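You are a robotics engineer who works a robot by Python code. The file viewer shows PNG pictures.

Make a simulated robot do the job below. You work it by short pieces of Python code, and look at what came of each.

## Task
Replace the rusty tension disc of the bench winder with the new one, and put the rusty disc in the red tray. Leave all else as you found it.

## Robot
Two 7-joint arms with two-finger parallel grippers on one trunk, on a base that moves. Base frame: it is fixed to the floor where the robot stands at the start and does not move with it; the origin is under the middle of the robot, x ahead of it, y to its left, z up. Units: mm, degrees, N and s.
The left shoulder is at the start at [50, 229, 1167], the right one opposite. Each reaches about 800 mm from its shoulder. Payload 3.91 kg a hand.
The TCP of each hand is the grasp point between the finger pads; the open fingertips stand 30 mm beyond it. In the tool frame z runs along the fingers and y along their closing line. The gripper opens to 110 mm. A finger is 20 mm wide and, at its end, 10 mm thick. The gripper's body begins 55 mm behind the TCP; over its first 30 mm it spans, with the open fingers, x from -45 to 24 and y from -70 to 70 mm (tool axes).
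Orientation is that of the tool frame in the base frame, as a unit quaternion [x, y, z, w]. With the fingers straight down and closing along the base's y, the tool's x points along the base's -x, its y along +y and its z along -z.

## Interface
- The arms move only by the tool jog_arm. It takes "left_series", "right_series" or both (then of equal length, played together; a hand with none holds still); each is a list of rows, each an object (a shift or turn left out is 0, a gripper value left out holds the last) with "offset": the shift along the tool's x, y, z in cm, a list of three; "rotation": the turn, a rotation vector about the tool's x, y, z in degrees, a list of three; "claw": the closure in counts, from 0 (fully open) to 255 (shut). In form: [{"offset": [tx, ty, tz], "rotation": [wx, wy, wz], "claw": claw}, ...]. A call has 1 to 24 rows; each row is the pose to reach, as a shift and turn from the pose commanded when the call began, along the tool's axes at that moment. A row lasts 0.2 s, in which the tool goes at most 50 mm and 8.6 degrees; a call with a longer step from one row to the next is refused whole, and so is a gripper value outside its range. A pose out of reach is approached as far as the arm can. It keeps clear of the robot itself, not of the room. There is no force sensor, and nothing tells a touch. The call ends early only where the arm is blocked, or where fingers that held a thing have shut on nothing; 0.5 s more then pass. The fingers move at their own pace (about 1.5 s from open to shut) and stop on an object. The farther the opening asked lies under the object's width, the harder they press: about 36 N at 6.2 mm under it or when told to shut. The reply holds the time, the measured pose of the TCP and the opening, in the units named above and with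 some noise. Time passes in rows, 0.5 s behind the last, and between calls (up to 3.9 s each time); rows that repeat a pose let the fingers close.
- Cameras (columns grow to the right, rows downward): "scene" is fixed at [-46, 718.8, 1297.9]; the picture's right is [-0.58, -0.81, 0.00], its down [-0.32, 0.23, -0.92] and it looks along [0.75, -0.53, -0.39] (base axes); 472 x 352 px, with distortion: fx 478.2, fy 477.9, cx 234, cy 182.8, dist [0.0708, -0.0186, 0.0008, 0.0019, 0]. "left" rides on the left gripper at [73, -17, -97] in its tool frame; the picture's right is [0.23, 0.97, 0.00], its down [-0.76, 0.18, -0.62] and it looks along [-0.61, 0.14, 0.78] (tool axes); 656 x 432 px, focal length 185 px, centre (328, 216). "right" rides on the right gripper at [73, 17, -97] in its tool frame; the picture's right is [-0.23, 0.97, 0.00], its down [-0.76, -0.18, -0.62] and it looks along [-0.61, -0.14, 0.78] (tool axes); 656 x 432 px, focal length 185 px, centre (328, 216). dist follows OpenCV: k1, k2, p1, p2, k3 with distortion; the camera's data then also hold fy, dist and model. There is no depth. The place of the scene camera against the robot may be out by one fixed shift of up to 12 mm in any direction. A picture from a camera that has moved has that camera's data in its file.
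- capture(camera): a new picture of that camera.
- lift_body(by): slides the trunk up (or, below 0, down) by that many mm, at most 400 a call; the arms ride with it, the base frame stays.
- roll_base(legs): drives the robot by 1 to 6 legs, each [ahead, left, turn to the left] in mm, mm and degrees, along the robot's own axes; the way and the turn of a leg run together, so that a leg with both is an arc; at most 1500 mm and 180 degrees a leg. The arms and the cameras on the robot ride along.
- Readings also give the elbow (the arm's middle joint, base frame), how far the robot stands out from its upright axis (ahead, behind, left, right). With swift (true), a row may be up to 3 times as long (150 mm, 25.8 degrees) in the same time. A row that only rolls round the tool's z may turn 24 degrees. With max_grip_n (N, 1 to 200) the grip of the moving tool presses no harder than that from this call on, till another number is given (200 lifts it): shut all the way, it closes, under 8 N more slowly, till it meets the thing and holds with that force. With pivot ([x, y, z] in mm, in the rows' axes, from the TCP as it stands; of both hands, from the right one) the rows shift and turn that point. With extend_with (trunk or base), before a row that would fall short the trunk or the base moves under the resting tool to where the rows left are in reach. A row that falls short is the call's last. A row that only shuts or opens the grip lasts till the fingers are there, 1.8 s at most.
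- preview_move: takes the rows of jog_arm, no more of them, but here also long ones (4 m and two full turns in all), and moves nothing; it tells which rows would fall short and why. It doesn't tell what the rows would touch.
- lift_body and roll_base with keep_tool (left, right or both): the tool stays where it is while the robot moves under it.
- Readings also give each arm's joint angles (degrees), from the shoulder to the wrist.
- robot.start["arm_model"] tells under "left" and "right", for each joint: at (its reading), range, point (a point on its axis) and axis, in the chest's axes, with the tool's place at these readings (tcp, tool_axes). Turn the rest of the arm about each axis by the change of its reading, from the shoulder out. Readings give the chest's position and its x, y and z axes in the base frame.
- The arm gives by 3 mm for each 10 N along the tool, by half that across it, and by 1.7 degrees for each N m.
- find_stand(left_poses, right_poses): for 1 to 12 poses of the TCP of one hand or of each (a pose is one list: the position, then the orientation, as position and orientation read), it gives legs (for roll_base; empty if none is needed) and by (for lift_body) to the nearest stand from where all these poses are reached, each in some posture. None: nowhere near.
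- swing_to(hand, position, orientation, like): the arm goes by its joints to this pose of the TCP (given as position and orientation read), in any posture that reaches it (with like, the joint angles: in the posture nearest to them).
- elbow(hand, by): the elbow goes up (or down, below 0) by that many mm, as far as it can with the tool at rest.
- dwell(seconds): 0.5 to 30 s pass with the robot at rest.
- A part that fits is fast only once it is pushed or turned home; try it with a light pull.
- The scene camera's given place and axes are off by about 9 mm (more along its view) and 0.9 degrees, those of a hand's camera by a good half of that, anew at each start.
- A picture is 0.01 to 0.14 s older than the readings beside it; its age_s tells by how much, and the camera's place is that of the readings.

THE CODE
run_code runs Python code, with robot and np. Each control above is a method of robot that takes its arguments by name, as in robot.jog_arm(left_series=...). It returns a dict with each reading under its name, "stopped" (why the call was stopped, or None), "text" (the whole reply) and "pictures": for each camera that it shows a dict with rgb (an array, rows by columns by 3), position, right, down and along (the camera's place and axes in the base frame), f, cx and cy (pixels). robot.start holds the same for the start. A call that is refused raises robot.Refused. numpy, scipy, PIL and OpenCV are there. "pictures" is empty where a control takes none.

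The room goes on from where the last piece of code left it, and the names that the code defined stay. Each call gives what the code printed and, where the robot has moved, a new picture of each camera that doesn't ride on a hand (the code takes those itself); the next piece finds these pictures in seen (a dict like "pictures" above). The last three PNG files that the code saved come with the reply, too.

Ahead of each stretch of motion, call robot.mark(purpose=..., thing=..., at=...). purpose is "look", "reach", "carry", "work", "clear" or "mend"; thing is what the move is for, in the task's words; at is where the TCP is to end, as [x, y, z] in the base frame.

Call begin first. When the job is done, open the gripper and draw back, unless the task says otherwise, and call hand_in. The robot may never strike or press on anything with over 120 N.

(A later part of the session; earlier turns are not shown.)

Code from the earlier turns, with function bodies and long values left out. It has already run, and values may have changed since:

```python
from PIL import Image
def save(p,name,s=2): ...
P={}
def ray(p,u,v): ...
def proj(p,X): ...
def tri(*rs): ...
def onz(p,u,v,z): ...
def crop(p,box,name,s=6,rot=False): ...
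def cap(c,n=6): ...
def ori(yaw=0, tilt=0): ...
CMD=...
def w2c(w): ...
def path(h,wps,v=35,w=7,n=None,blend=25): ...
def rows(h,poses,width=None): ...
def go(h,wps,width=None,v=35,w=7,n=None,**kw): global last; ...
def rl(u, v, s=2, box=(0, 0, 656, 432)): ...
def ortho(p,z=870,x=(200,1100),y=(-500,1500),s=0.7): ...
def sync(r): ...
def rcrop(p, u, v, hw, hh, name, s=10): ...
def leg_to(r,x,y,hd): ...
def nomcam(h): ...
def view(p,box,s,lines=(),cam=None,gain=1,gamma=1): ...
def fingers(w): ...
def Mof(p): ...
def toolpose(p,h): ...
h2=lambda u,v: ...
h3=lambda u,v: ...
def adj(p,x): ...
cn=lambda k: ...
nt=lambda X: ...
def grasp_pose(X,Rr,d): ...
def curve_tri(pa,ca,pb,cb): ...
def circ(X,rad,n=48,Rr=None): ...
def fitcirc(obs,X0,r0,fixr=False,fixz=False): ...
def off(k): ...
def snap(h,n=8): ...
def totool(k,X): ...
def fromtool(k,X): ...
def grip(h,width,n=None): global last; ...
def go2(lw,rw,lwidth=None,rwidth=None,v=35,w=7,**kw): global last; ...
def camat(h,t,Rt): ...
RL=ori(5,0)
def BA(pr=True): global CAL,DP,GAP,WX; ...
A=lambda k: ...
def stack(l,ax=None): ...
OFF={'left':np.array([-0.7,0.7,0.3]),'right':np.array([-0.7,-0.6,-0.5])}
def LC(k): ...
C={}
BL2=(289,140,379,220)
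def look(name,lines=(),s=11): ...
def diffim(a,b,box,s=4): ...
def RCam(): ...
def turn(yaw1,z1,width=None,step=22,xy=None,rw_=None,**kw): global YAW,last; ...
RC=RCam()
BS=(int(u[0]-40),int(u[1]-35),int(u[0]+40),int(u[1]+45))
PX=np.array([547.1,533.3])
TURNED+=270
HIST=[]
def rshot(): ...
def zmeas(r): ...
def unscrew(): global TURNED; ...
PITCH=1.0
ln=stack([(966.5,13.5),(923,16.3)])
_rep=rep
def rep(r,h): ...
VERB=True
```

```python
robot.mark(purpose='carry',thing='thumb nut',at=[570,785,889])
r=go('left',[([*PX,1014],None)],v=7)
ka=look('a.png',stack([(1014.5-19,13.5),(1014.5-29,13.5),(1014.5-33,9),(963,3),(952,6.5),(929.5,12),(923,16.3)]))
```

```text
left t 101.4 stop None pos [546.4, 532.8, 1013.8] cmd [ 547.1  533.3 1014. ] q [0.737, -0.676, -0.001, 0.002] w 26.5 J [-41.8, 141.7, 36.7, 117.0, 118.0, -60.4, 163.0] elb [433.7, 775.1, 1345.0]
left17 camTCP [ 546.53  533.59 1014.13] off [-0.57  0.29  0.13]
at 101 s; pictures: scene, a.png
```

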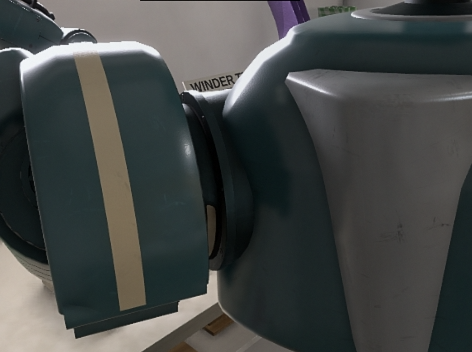

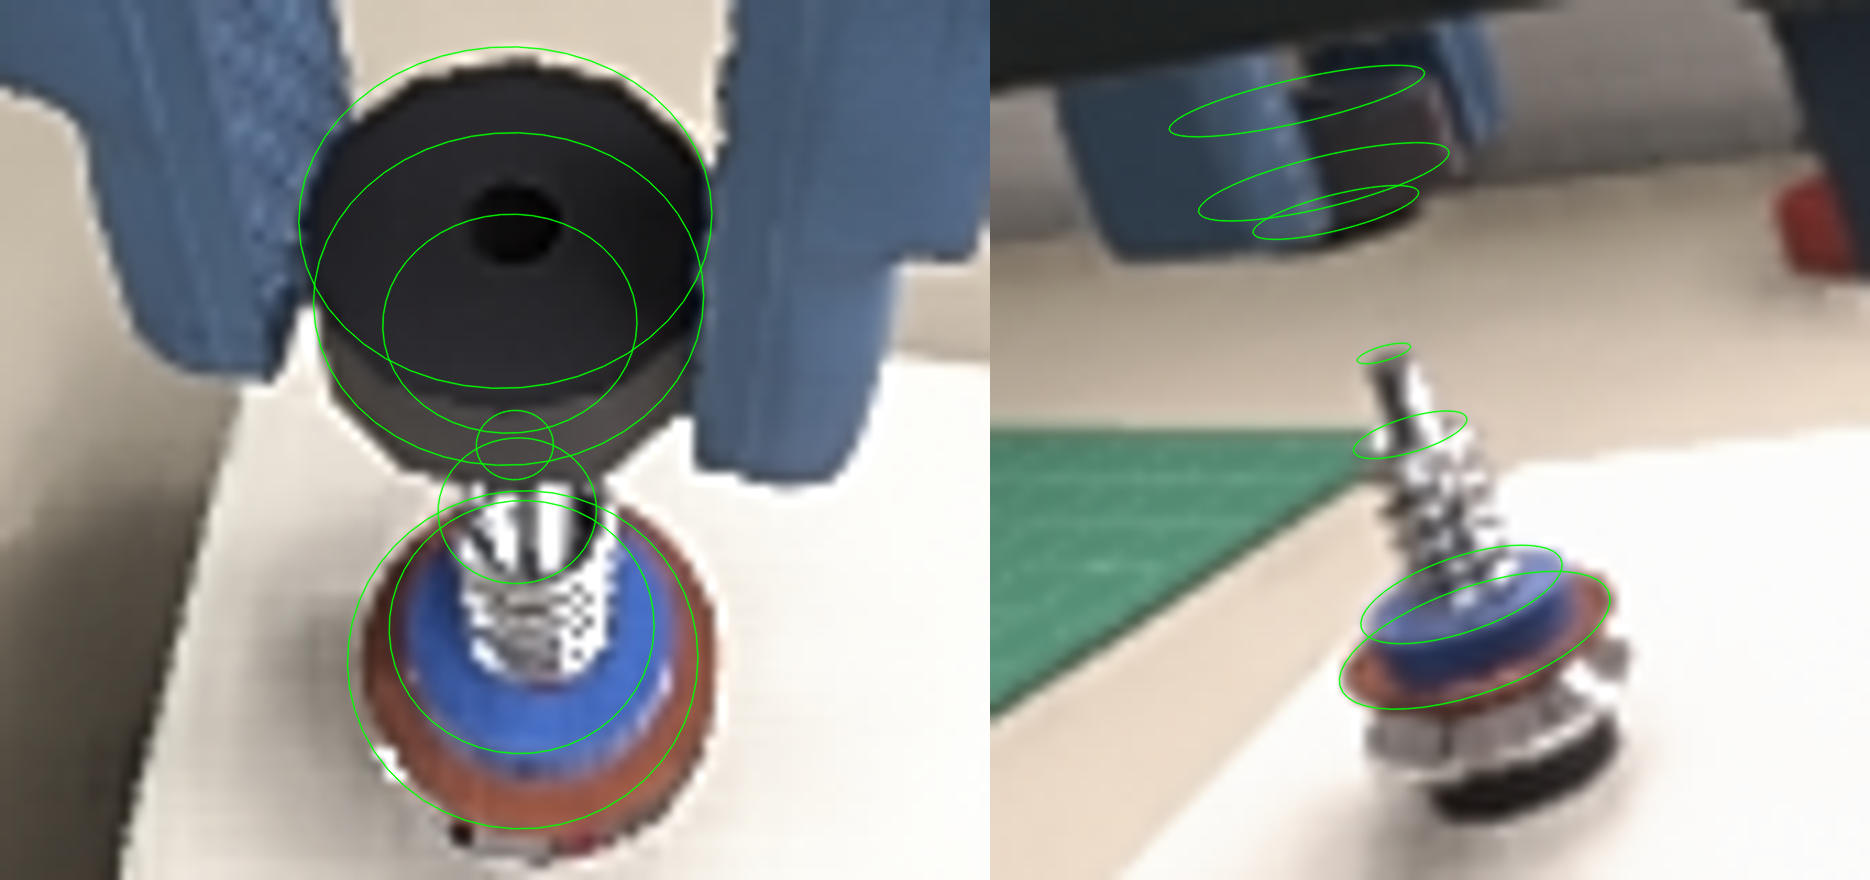

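```python
NUT=np.array([560,785.])
tg=[([556,720,985],ori(20,0)),([*NUT,925],RL),([*NUT,897],RL)]
def rowsafe(h,tg,**k):
    t=robot.preview_move(**{h+'_series':rows(h,path(h,tg,**k))})['text']
    if not t.startswith('every'): raise Exception(t)
def go(h,wps,width=None,v=35,w=7,n=None,tail=None,**kw):
    # tail: (position, rows) slow straight finish
    global last
    poses=path(h,wps,v,w,n)
    if tail is not None:
        p0,R0=poses[-1];poses+=[(p0+(np.array(tail[0],float)-p0)*(i+1)/tail[1],R0) for i in range(tail[1])]
    rw=rows(h,poses,width)
    t=robot.preview_move(**{h+'_series':rw})['text']
    if not t.startswith('every'): raise Exception(t)
    r=last=robot.jog_arm(**{h+'_series':rw},**kw)
    CMD[h]=list(poses[-1]);rep(r,h)
    if r['stopped'] or 'short' in r['text']: print(r['text'])
    return r
r=go('left',tg,w=8,tail=([*NUT,886.5],3));YAW=5
k=snap('left');C[k]=LC(k)
crop(P[k],(0,0,656,432),'a.png',2,True)
q=rshot();u=proj(RC,[*NUT,865]).astype(int);BN=(int(u[0]-30),int(u[1]-25),int(u[0]+30),int(u[1]+25))
l2=stack([(854,9),(858,13.5),(868,13.5)],NUT+OFF['left'][:2])
Image.fromarray(np.hstack([view(C[k],BL2,10,l2),view(q,BN,16,l2)])).save('b.png')
```

```text
left t 105.4 stop None pos [559.1, 786.1, 889.6] cmd [560.  785.  886.5] q [-0.045, 0.999, 0.002, 0.001] w 26.5 J [-31.9, 93.2, 13.0, 109.0, 86.2, -71.3, 40.5] elb [316.9, 935.4, 1178.2]
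left18 camTCP [560.94 785.62 889.5 ] off [0.94 0.62 3.  ]
at 105 s; pictures: scene, a.png, b.png
```

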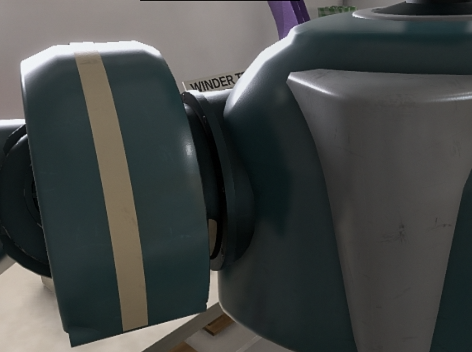

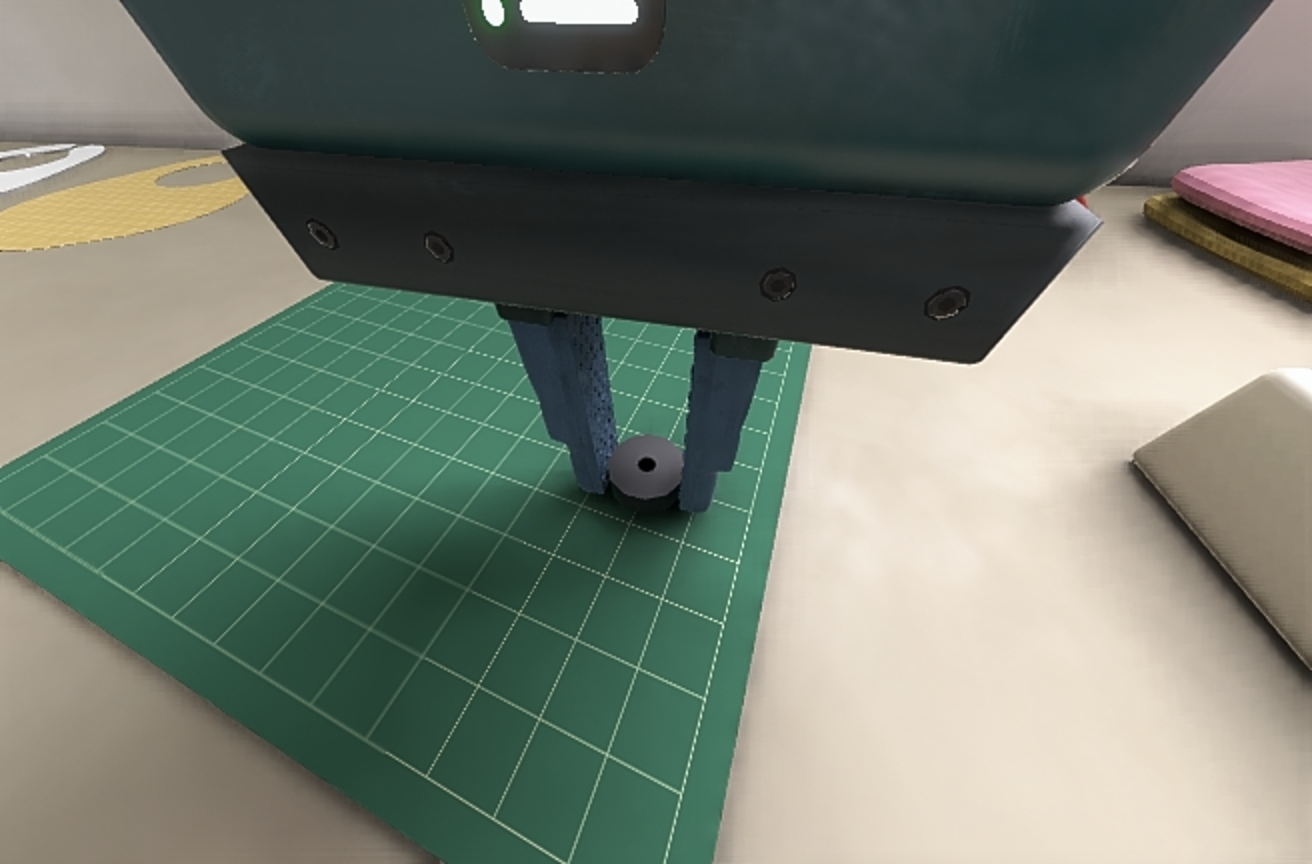

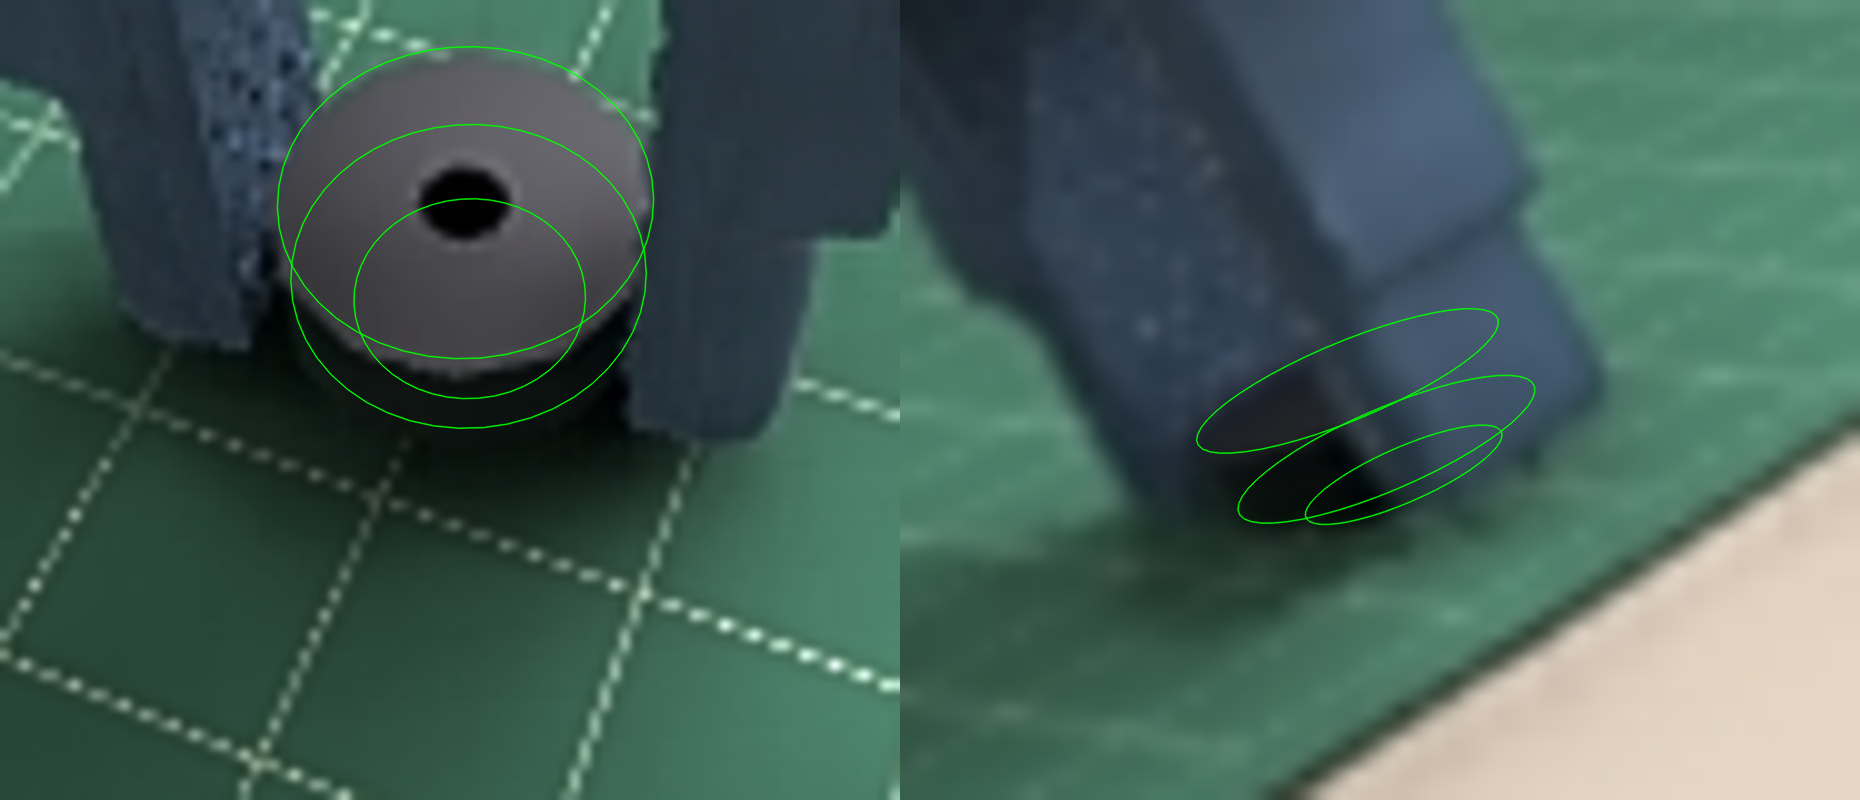

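```python
robot.mark(purpose='clear',thing='thumb nut',at=[*NUT,930])
def release(h,width,dz=0):
    global last
    p=(CMD[h][0]+[0,0,dz],CMD[h][1]);rw=rows(h,[p])+rows(h,[p],width) if dz else rows(h,[p],width)
    r=last=robot.jog_arm(**{h+'_series':rw});CMD[h]=list(p);rep(r,h);return r
r=release('left',38,2.2)
k=snap('left');C[k]=LC(k);KNUT=k
Image.fromarray(view(C[k],BL2,10)).save('b.png')
PX=np.array([546.9,533.2])
robot.mark(purpose='reach',thing='tension spring',at=[*PX,970])
r=go('left',[([*NUT,925],RL),([553,690,1005],RL),([548,560,1012],RL),([*PX,1003],RL)],width=32,tail=([*PX,969],4))
ln=stack([(963,3),(952,6.5),(929.5,12),(923,16.3)])
ka=look('a.png',ln)
```

```text
left t 106.1 stop None pos [559.0, 786.1, 889.5] cmd [560.  785.  888.7] q [-0.045, 0.999, 0.002, 0.001] w 37.3 J [-31.6, 92.8, 13.0, 109.1, 86.0, -71.8, 40.5] elb [315.9, 931.7, 1176.1]
left19 camTCP [560.87 785.62 889.38] off [0.87 0.62 0.68]
left t 109.8 stop None pos [546.5, 534.2, 967.6] cmd [546.9 533.2 969. ] q [-0.044, 0.999, 0.002, -0.001] w 31.7 J [-50.6, 140.0, 38.9, 117.2, 108.9, -58.2, 78.0] elb [451.8, 773.6, 1313.7]
left20 camTCP [547.71 533.74 967.91] off [ 0.81  0.54 -1.09]
at 110 s; pictures: scene, b.png, a.png
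```

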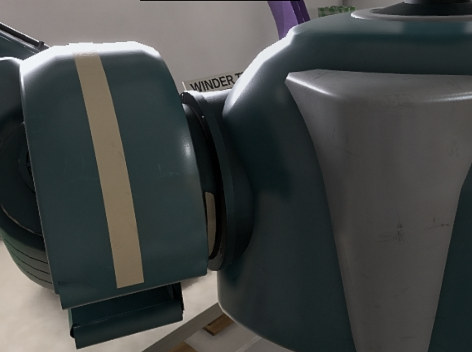

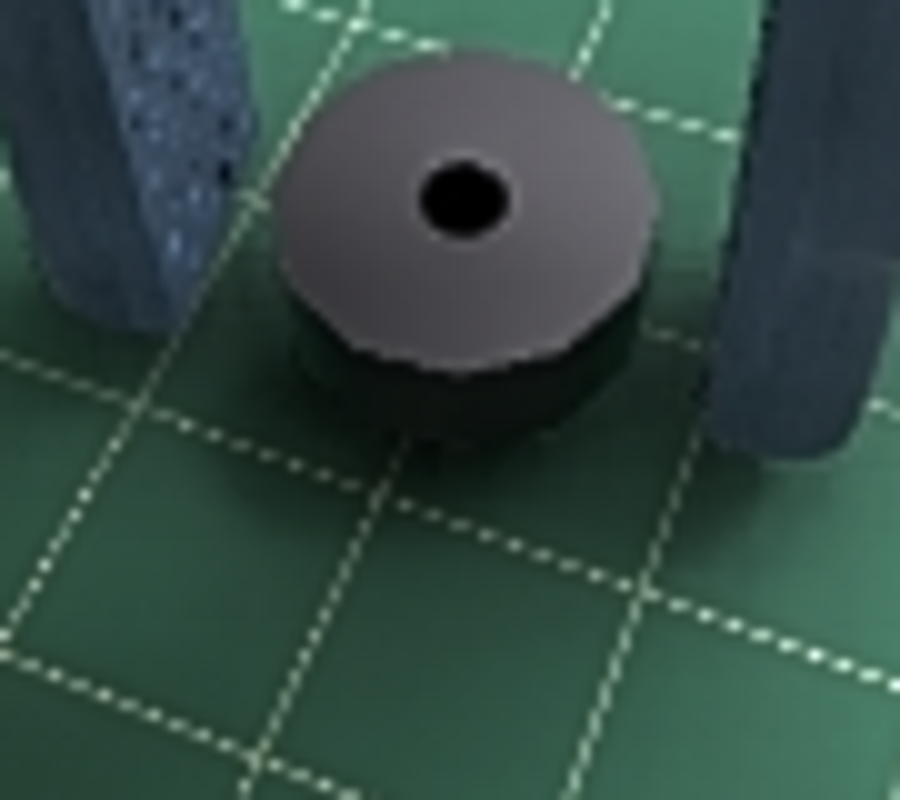

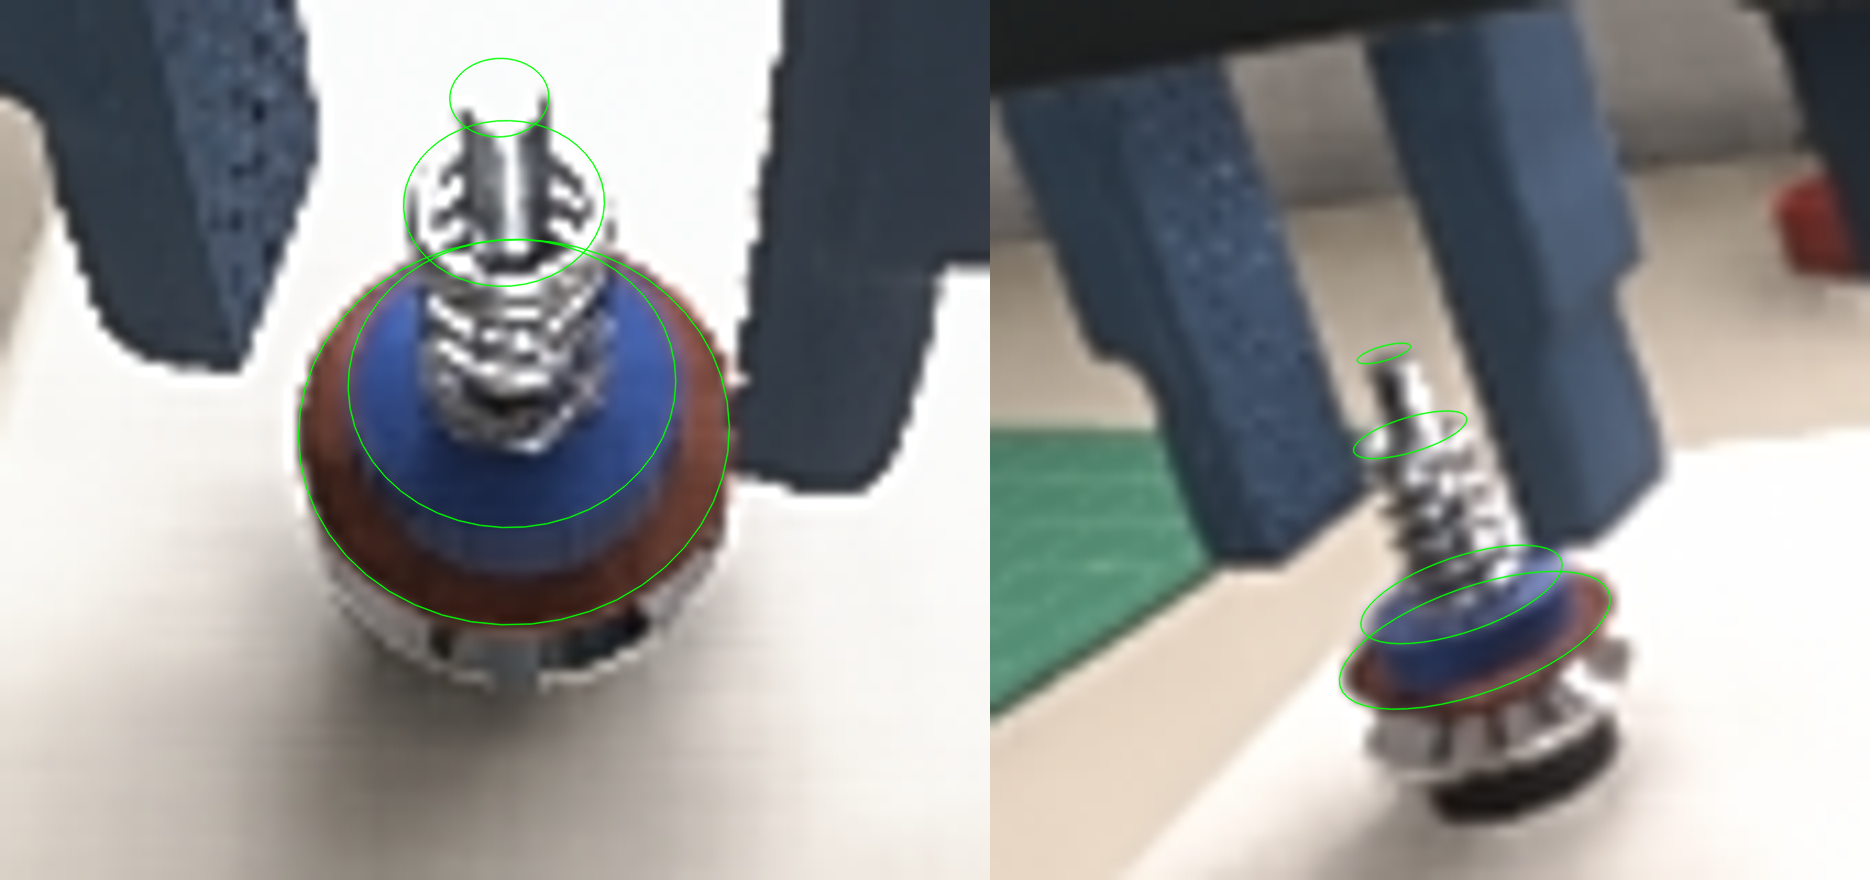

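```python
r=grip('left',0,9)
ka=look('a.png',ln)
robot.mark(purpose='carry',thing='tension spring',at=[630,785,894])
r=go('left',[([*PX,1008],RL)],v=8)
KSPR_UP=look('b.png',stack([(963,3),(952+39,6.5),(929.5+39,6.5),(929.5,12),(923,16.3)]))
```

```text
left t 111.3 stop None pos [547.5, 533.3, 968.9] cmd [546.9 533.2 969. ] q [-0.044, 0.999, 0.002, -0.001] w 12.8 J [-50.5, 140.0, 39.0, 117.3, 109.0, -58.3, 78.0] elb [451.8, 773.6, 1313.7]
left21 camTCP [546.83 533.9  969.77] off [-0.07  0.7   0.77]
left t 113.0 stop None pos [545.8, 532.7, 1008.0] cmd [ 546.9  533.2 1008. ] q [-0.044, 0.999, 0.002, 0.0] w 12.8 J [-45.6, 138.8, 41.0, 117.2, 113.8, -63.3, 75.7] elb [440.7, 781.9, 1323.7]
left22 camTCP [ 546.17  535.46 1009.09] off [-0.73  2.26  1.09]
at 113 s; pictures: scene, a.png, b.png
```

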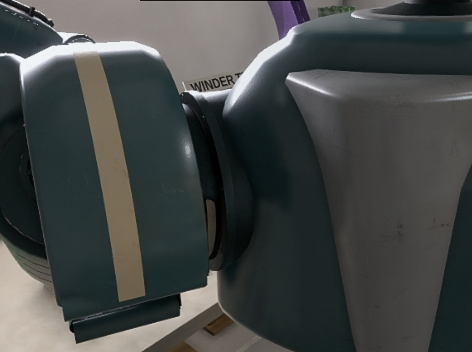

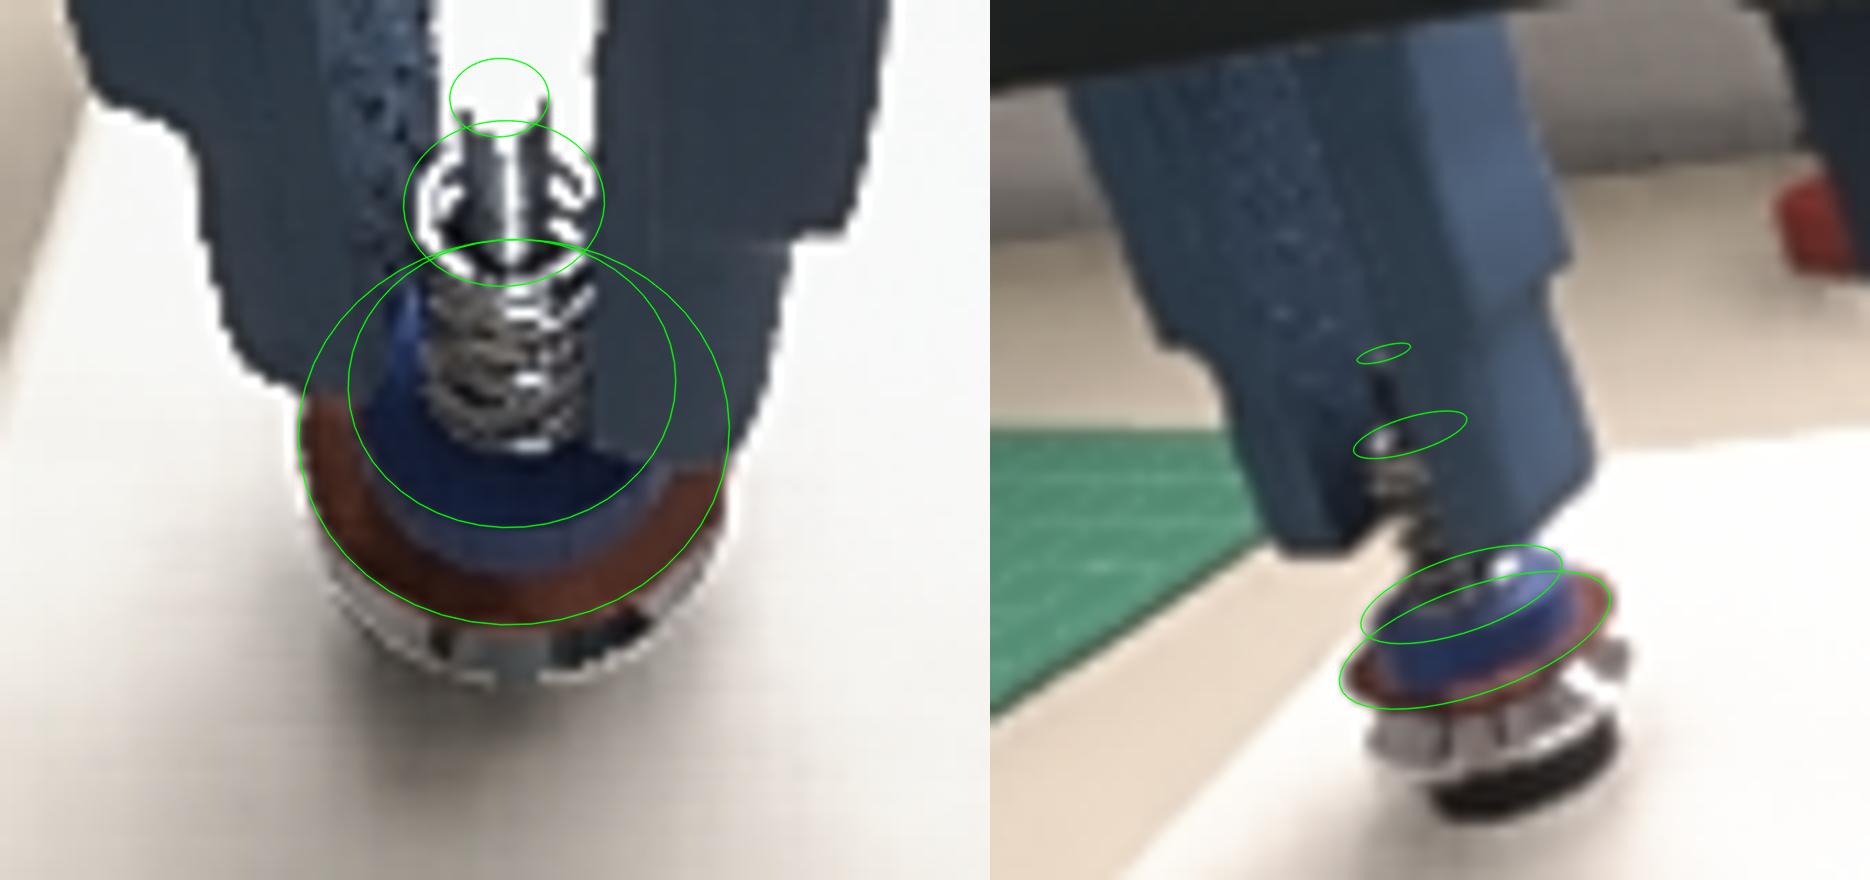

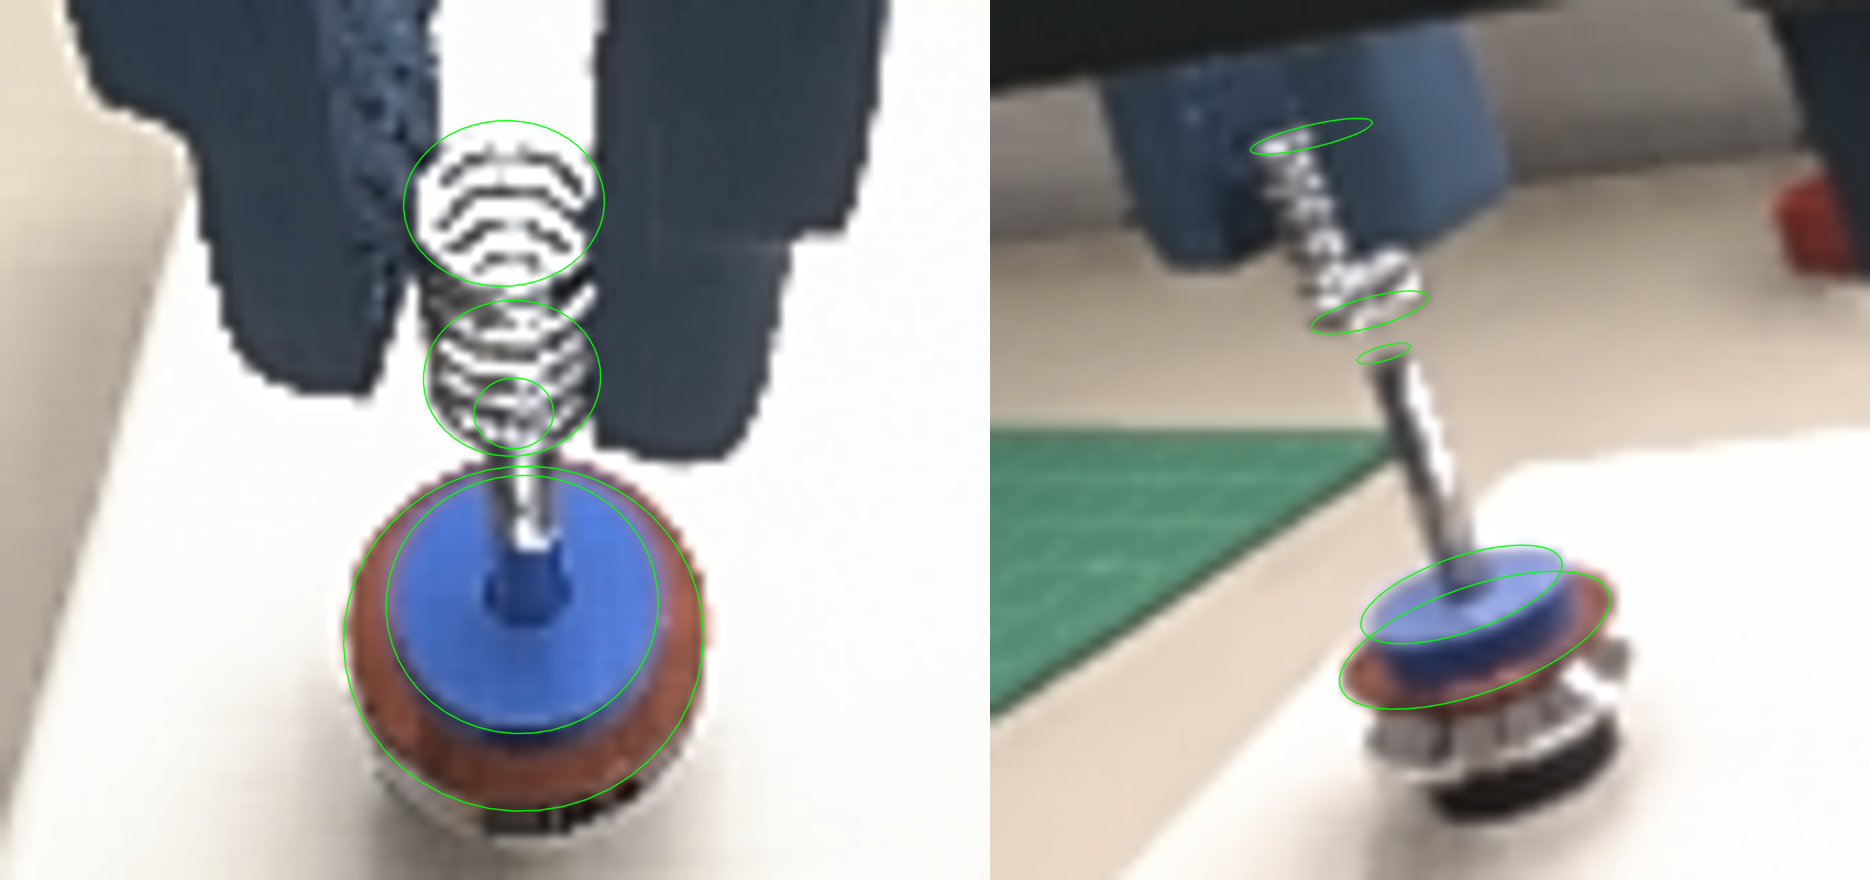

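```python
SPR=np.array([625,782.])
r=go('left',[([556,570,1012],RL),([610,730,985],RL),([*SPR,935],RL),([*SPR,904],RL)],tail=([*SPR,894.3],3))
def matlook(X,name=None):
    k=snap('left');C[k]=LC(k);q=rshot();C['r'+k]=q;u=proj(RC,[*X,865]).astype(int);B=(int(u[0]-30),int(u[1]-25),int(u[0]+30),int(u[1]+25))
    im=np.hstack([view(C[k],BL2,10,gamma=.8),view(q,B,16,gamma=.8)])
    if name:Image.fromarray(im).save(name)
    return k
matlook(SPR,'a.png')
```

```text
left t 116.3 stop None pos [624.1, 780.5, 894.4] cmd [625.  782.  894.3] q [-0.046, 0.999, 0.001, -0.002] w 12.8 J [-51.3, 110.9, 24.0, 94.7, 102.1, -60.7, 34.5] elb [384.6, 889.9, 1225.9]
left23 camTCP [623.58 780.11 894.23] off [-1.42 -1.89 -0.07]
at 116 s; pictures: scene, a.png
```

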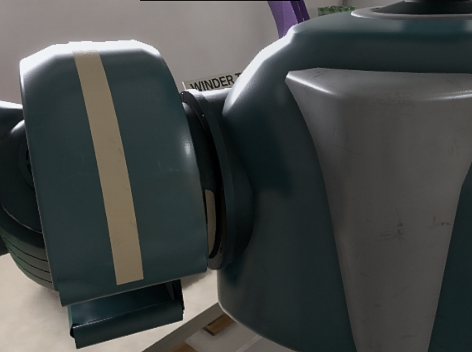

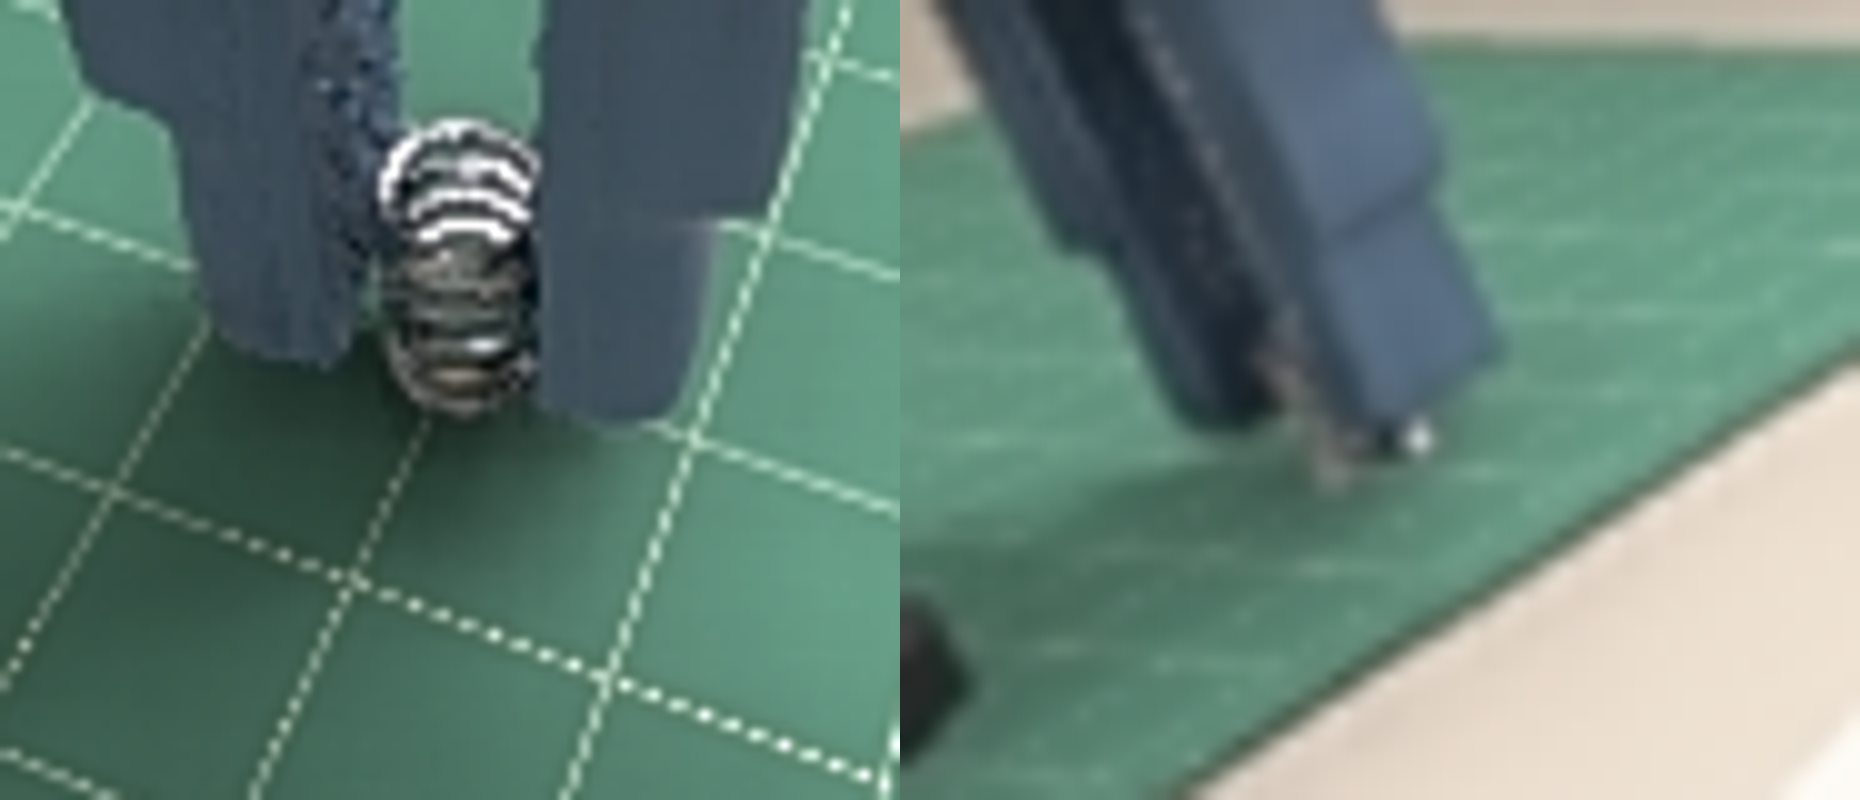

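```python
robot.mark(purpose='clear',thing='tension spring',at=[*SPR,930])
r=release('left',30)
KSPR=matlook(SPR,'b.png')
robot.mark(purpose='reach',thing='blue ring',at=[*PX,955])
r=go('left',[([*SPR,930],RL),([596,700,1005],RL),([555,560,1012],RL),([*PX,1003],RL),([*PX,975],RL)],width=36,tail=([*PX,955.2],3))
def fw(w):
    t=CMD['left'][0]+OFF['left'];Rt=CMD['left'][1]
    return [(t+Rt.apply([[9.5,s*(w/2+1.5),10],[9.5,s*(w/2+1.5),30],[-9.5,s*(w/2+1.5),30],[-9.5,s*(w/2+1.5),10]]),(255,0,0)) for s in (1,-1)]
ln=stack([(963,3),(929.5,12),(923.3,12)])
ka=look('a.png',ln+fw(r['left_gripper_width']))
```

```text
left t 116.9 stop None pos [624.0, 780.6, 894.4] cmd [625.  782.  894.3] q [-0.046, 0.999, 0.001, -0.001] w 30.0 J [-51.3, 110.9, 24.0, 94.7, 102.0, -60.7, 34.5] elb [384.6, 889.9, 1225.9]
left24 camTCP [623.51 780.12 894.25] off [-1.49 -1.88 -0.05]
left t 120.5 stop None pos [545.6, 532.9, 955.5] cmd [546.9 533.2 955.2] q [-0.046, 0.999, 0.001, -0.002] w 36.4 J [-52.6, 140.5, 38.4, 117.3, 106.9, -56.5, 79.3] elb [458.3, 770.7, 1306.6]
left25 camTCP [545.85 533.01 955.61] off [-1.05 -0.19  0.41]
at 121 s; pictures: scene, b.png, a.png
```

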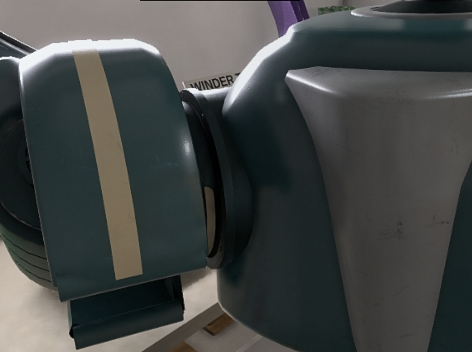

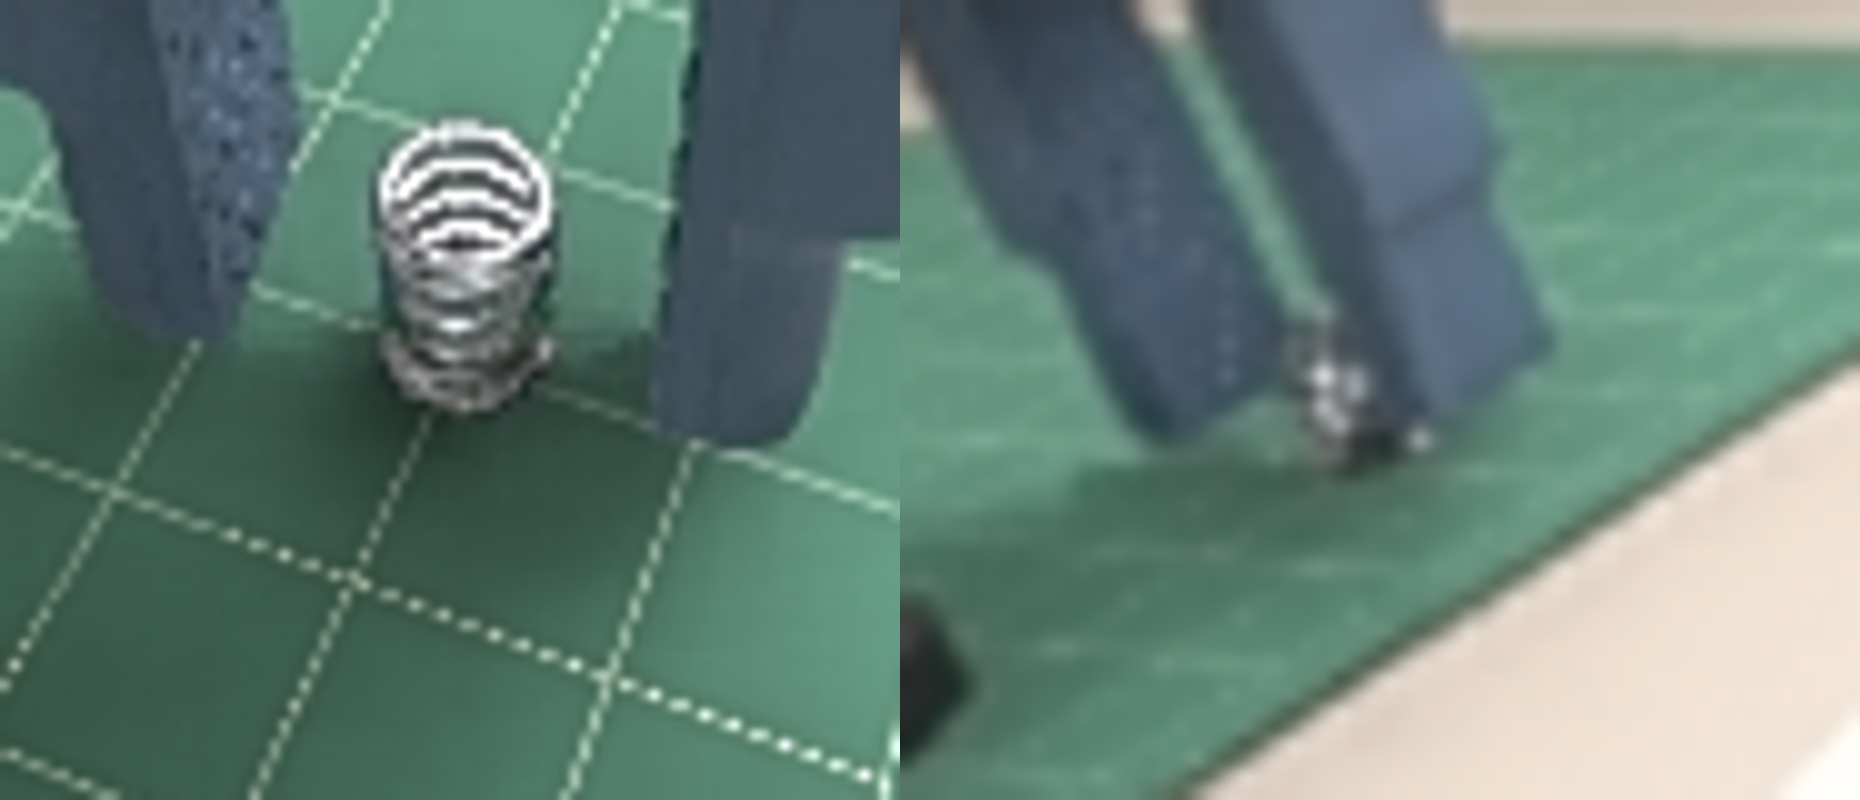

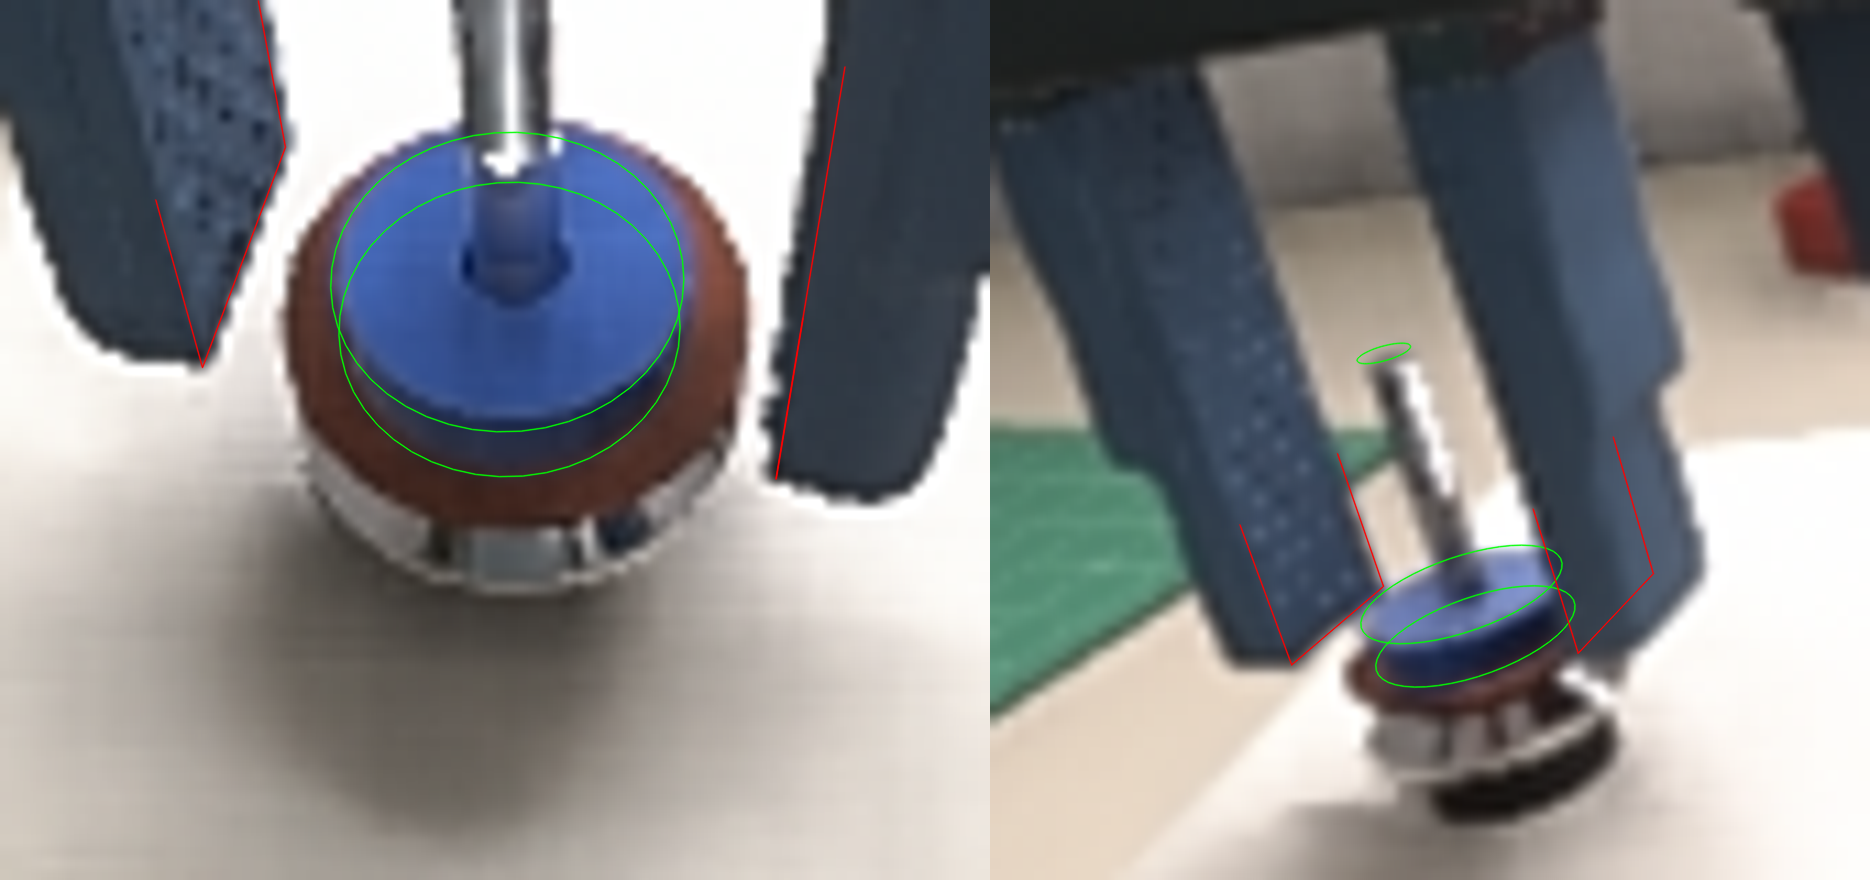

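```python
r=grip('left',0,12)
KBL_ON=look('a.png',ln+fw(r['left_gripper_width']))
if 20<r['left_gripper_width']<26:
    robot.mark(purpose='carry',thing='blue ring',at=[500,788,883])
    r=go('left',[([*PX,999],RL)],v=8)
    KBL_UP=look('b.png',stack([(963,3),(929.5+43.8,12),(923.3+43.8,12),(923,16.3)]))
```

```text
left t 121.9 stop None pos [545.6, 532.8, 955.5] cmd [546.9 533.2 955.2] q [-0.046, 0.999, 0.001, -0.002] w 23.5 J [-52.6, 140.5, 38.4, 117.3, 106.9, -56.4, 79.3] elb [455.7, 773.6, 1309.5]
left26 camTCP [545.86 532.91 955.62] off [-1.04 -0.29  0.42]
left t 123.6 stop None pos [545.9, 533.5, 998.6] cmd [546.9 533.2 999. ] q [-0.046, 0.999, 0.0, -0.002] w 23.2 J [-47.0, 138.9, 40.6, 117.3, 112.4, -62.1, 76.4] elb [443.5, 780.6, 1323.5]
left27 camTCP [547.1  534.17 999.59] off [0.2  0.97 0.59]
at 124 s; pictures: scene, a.png, b.png
```

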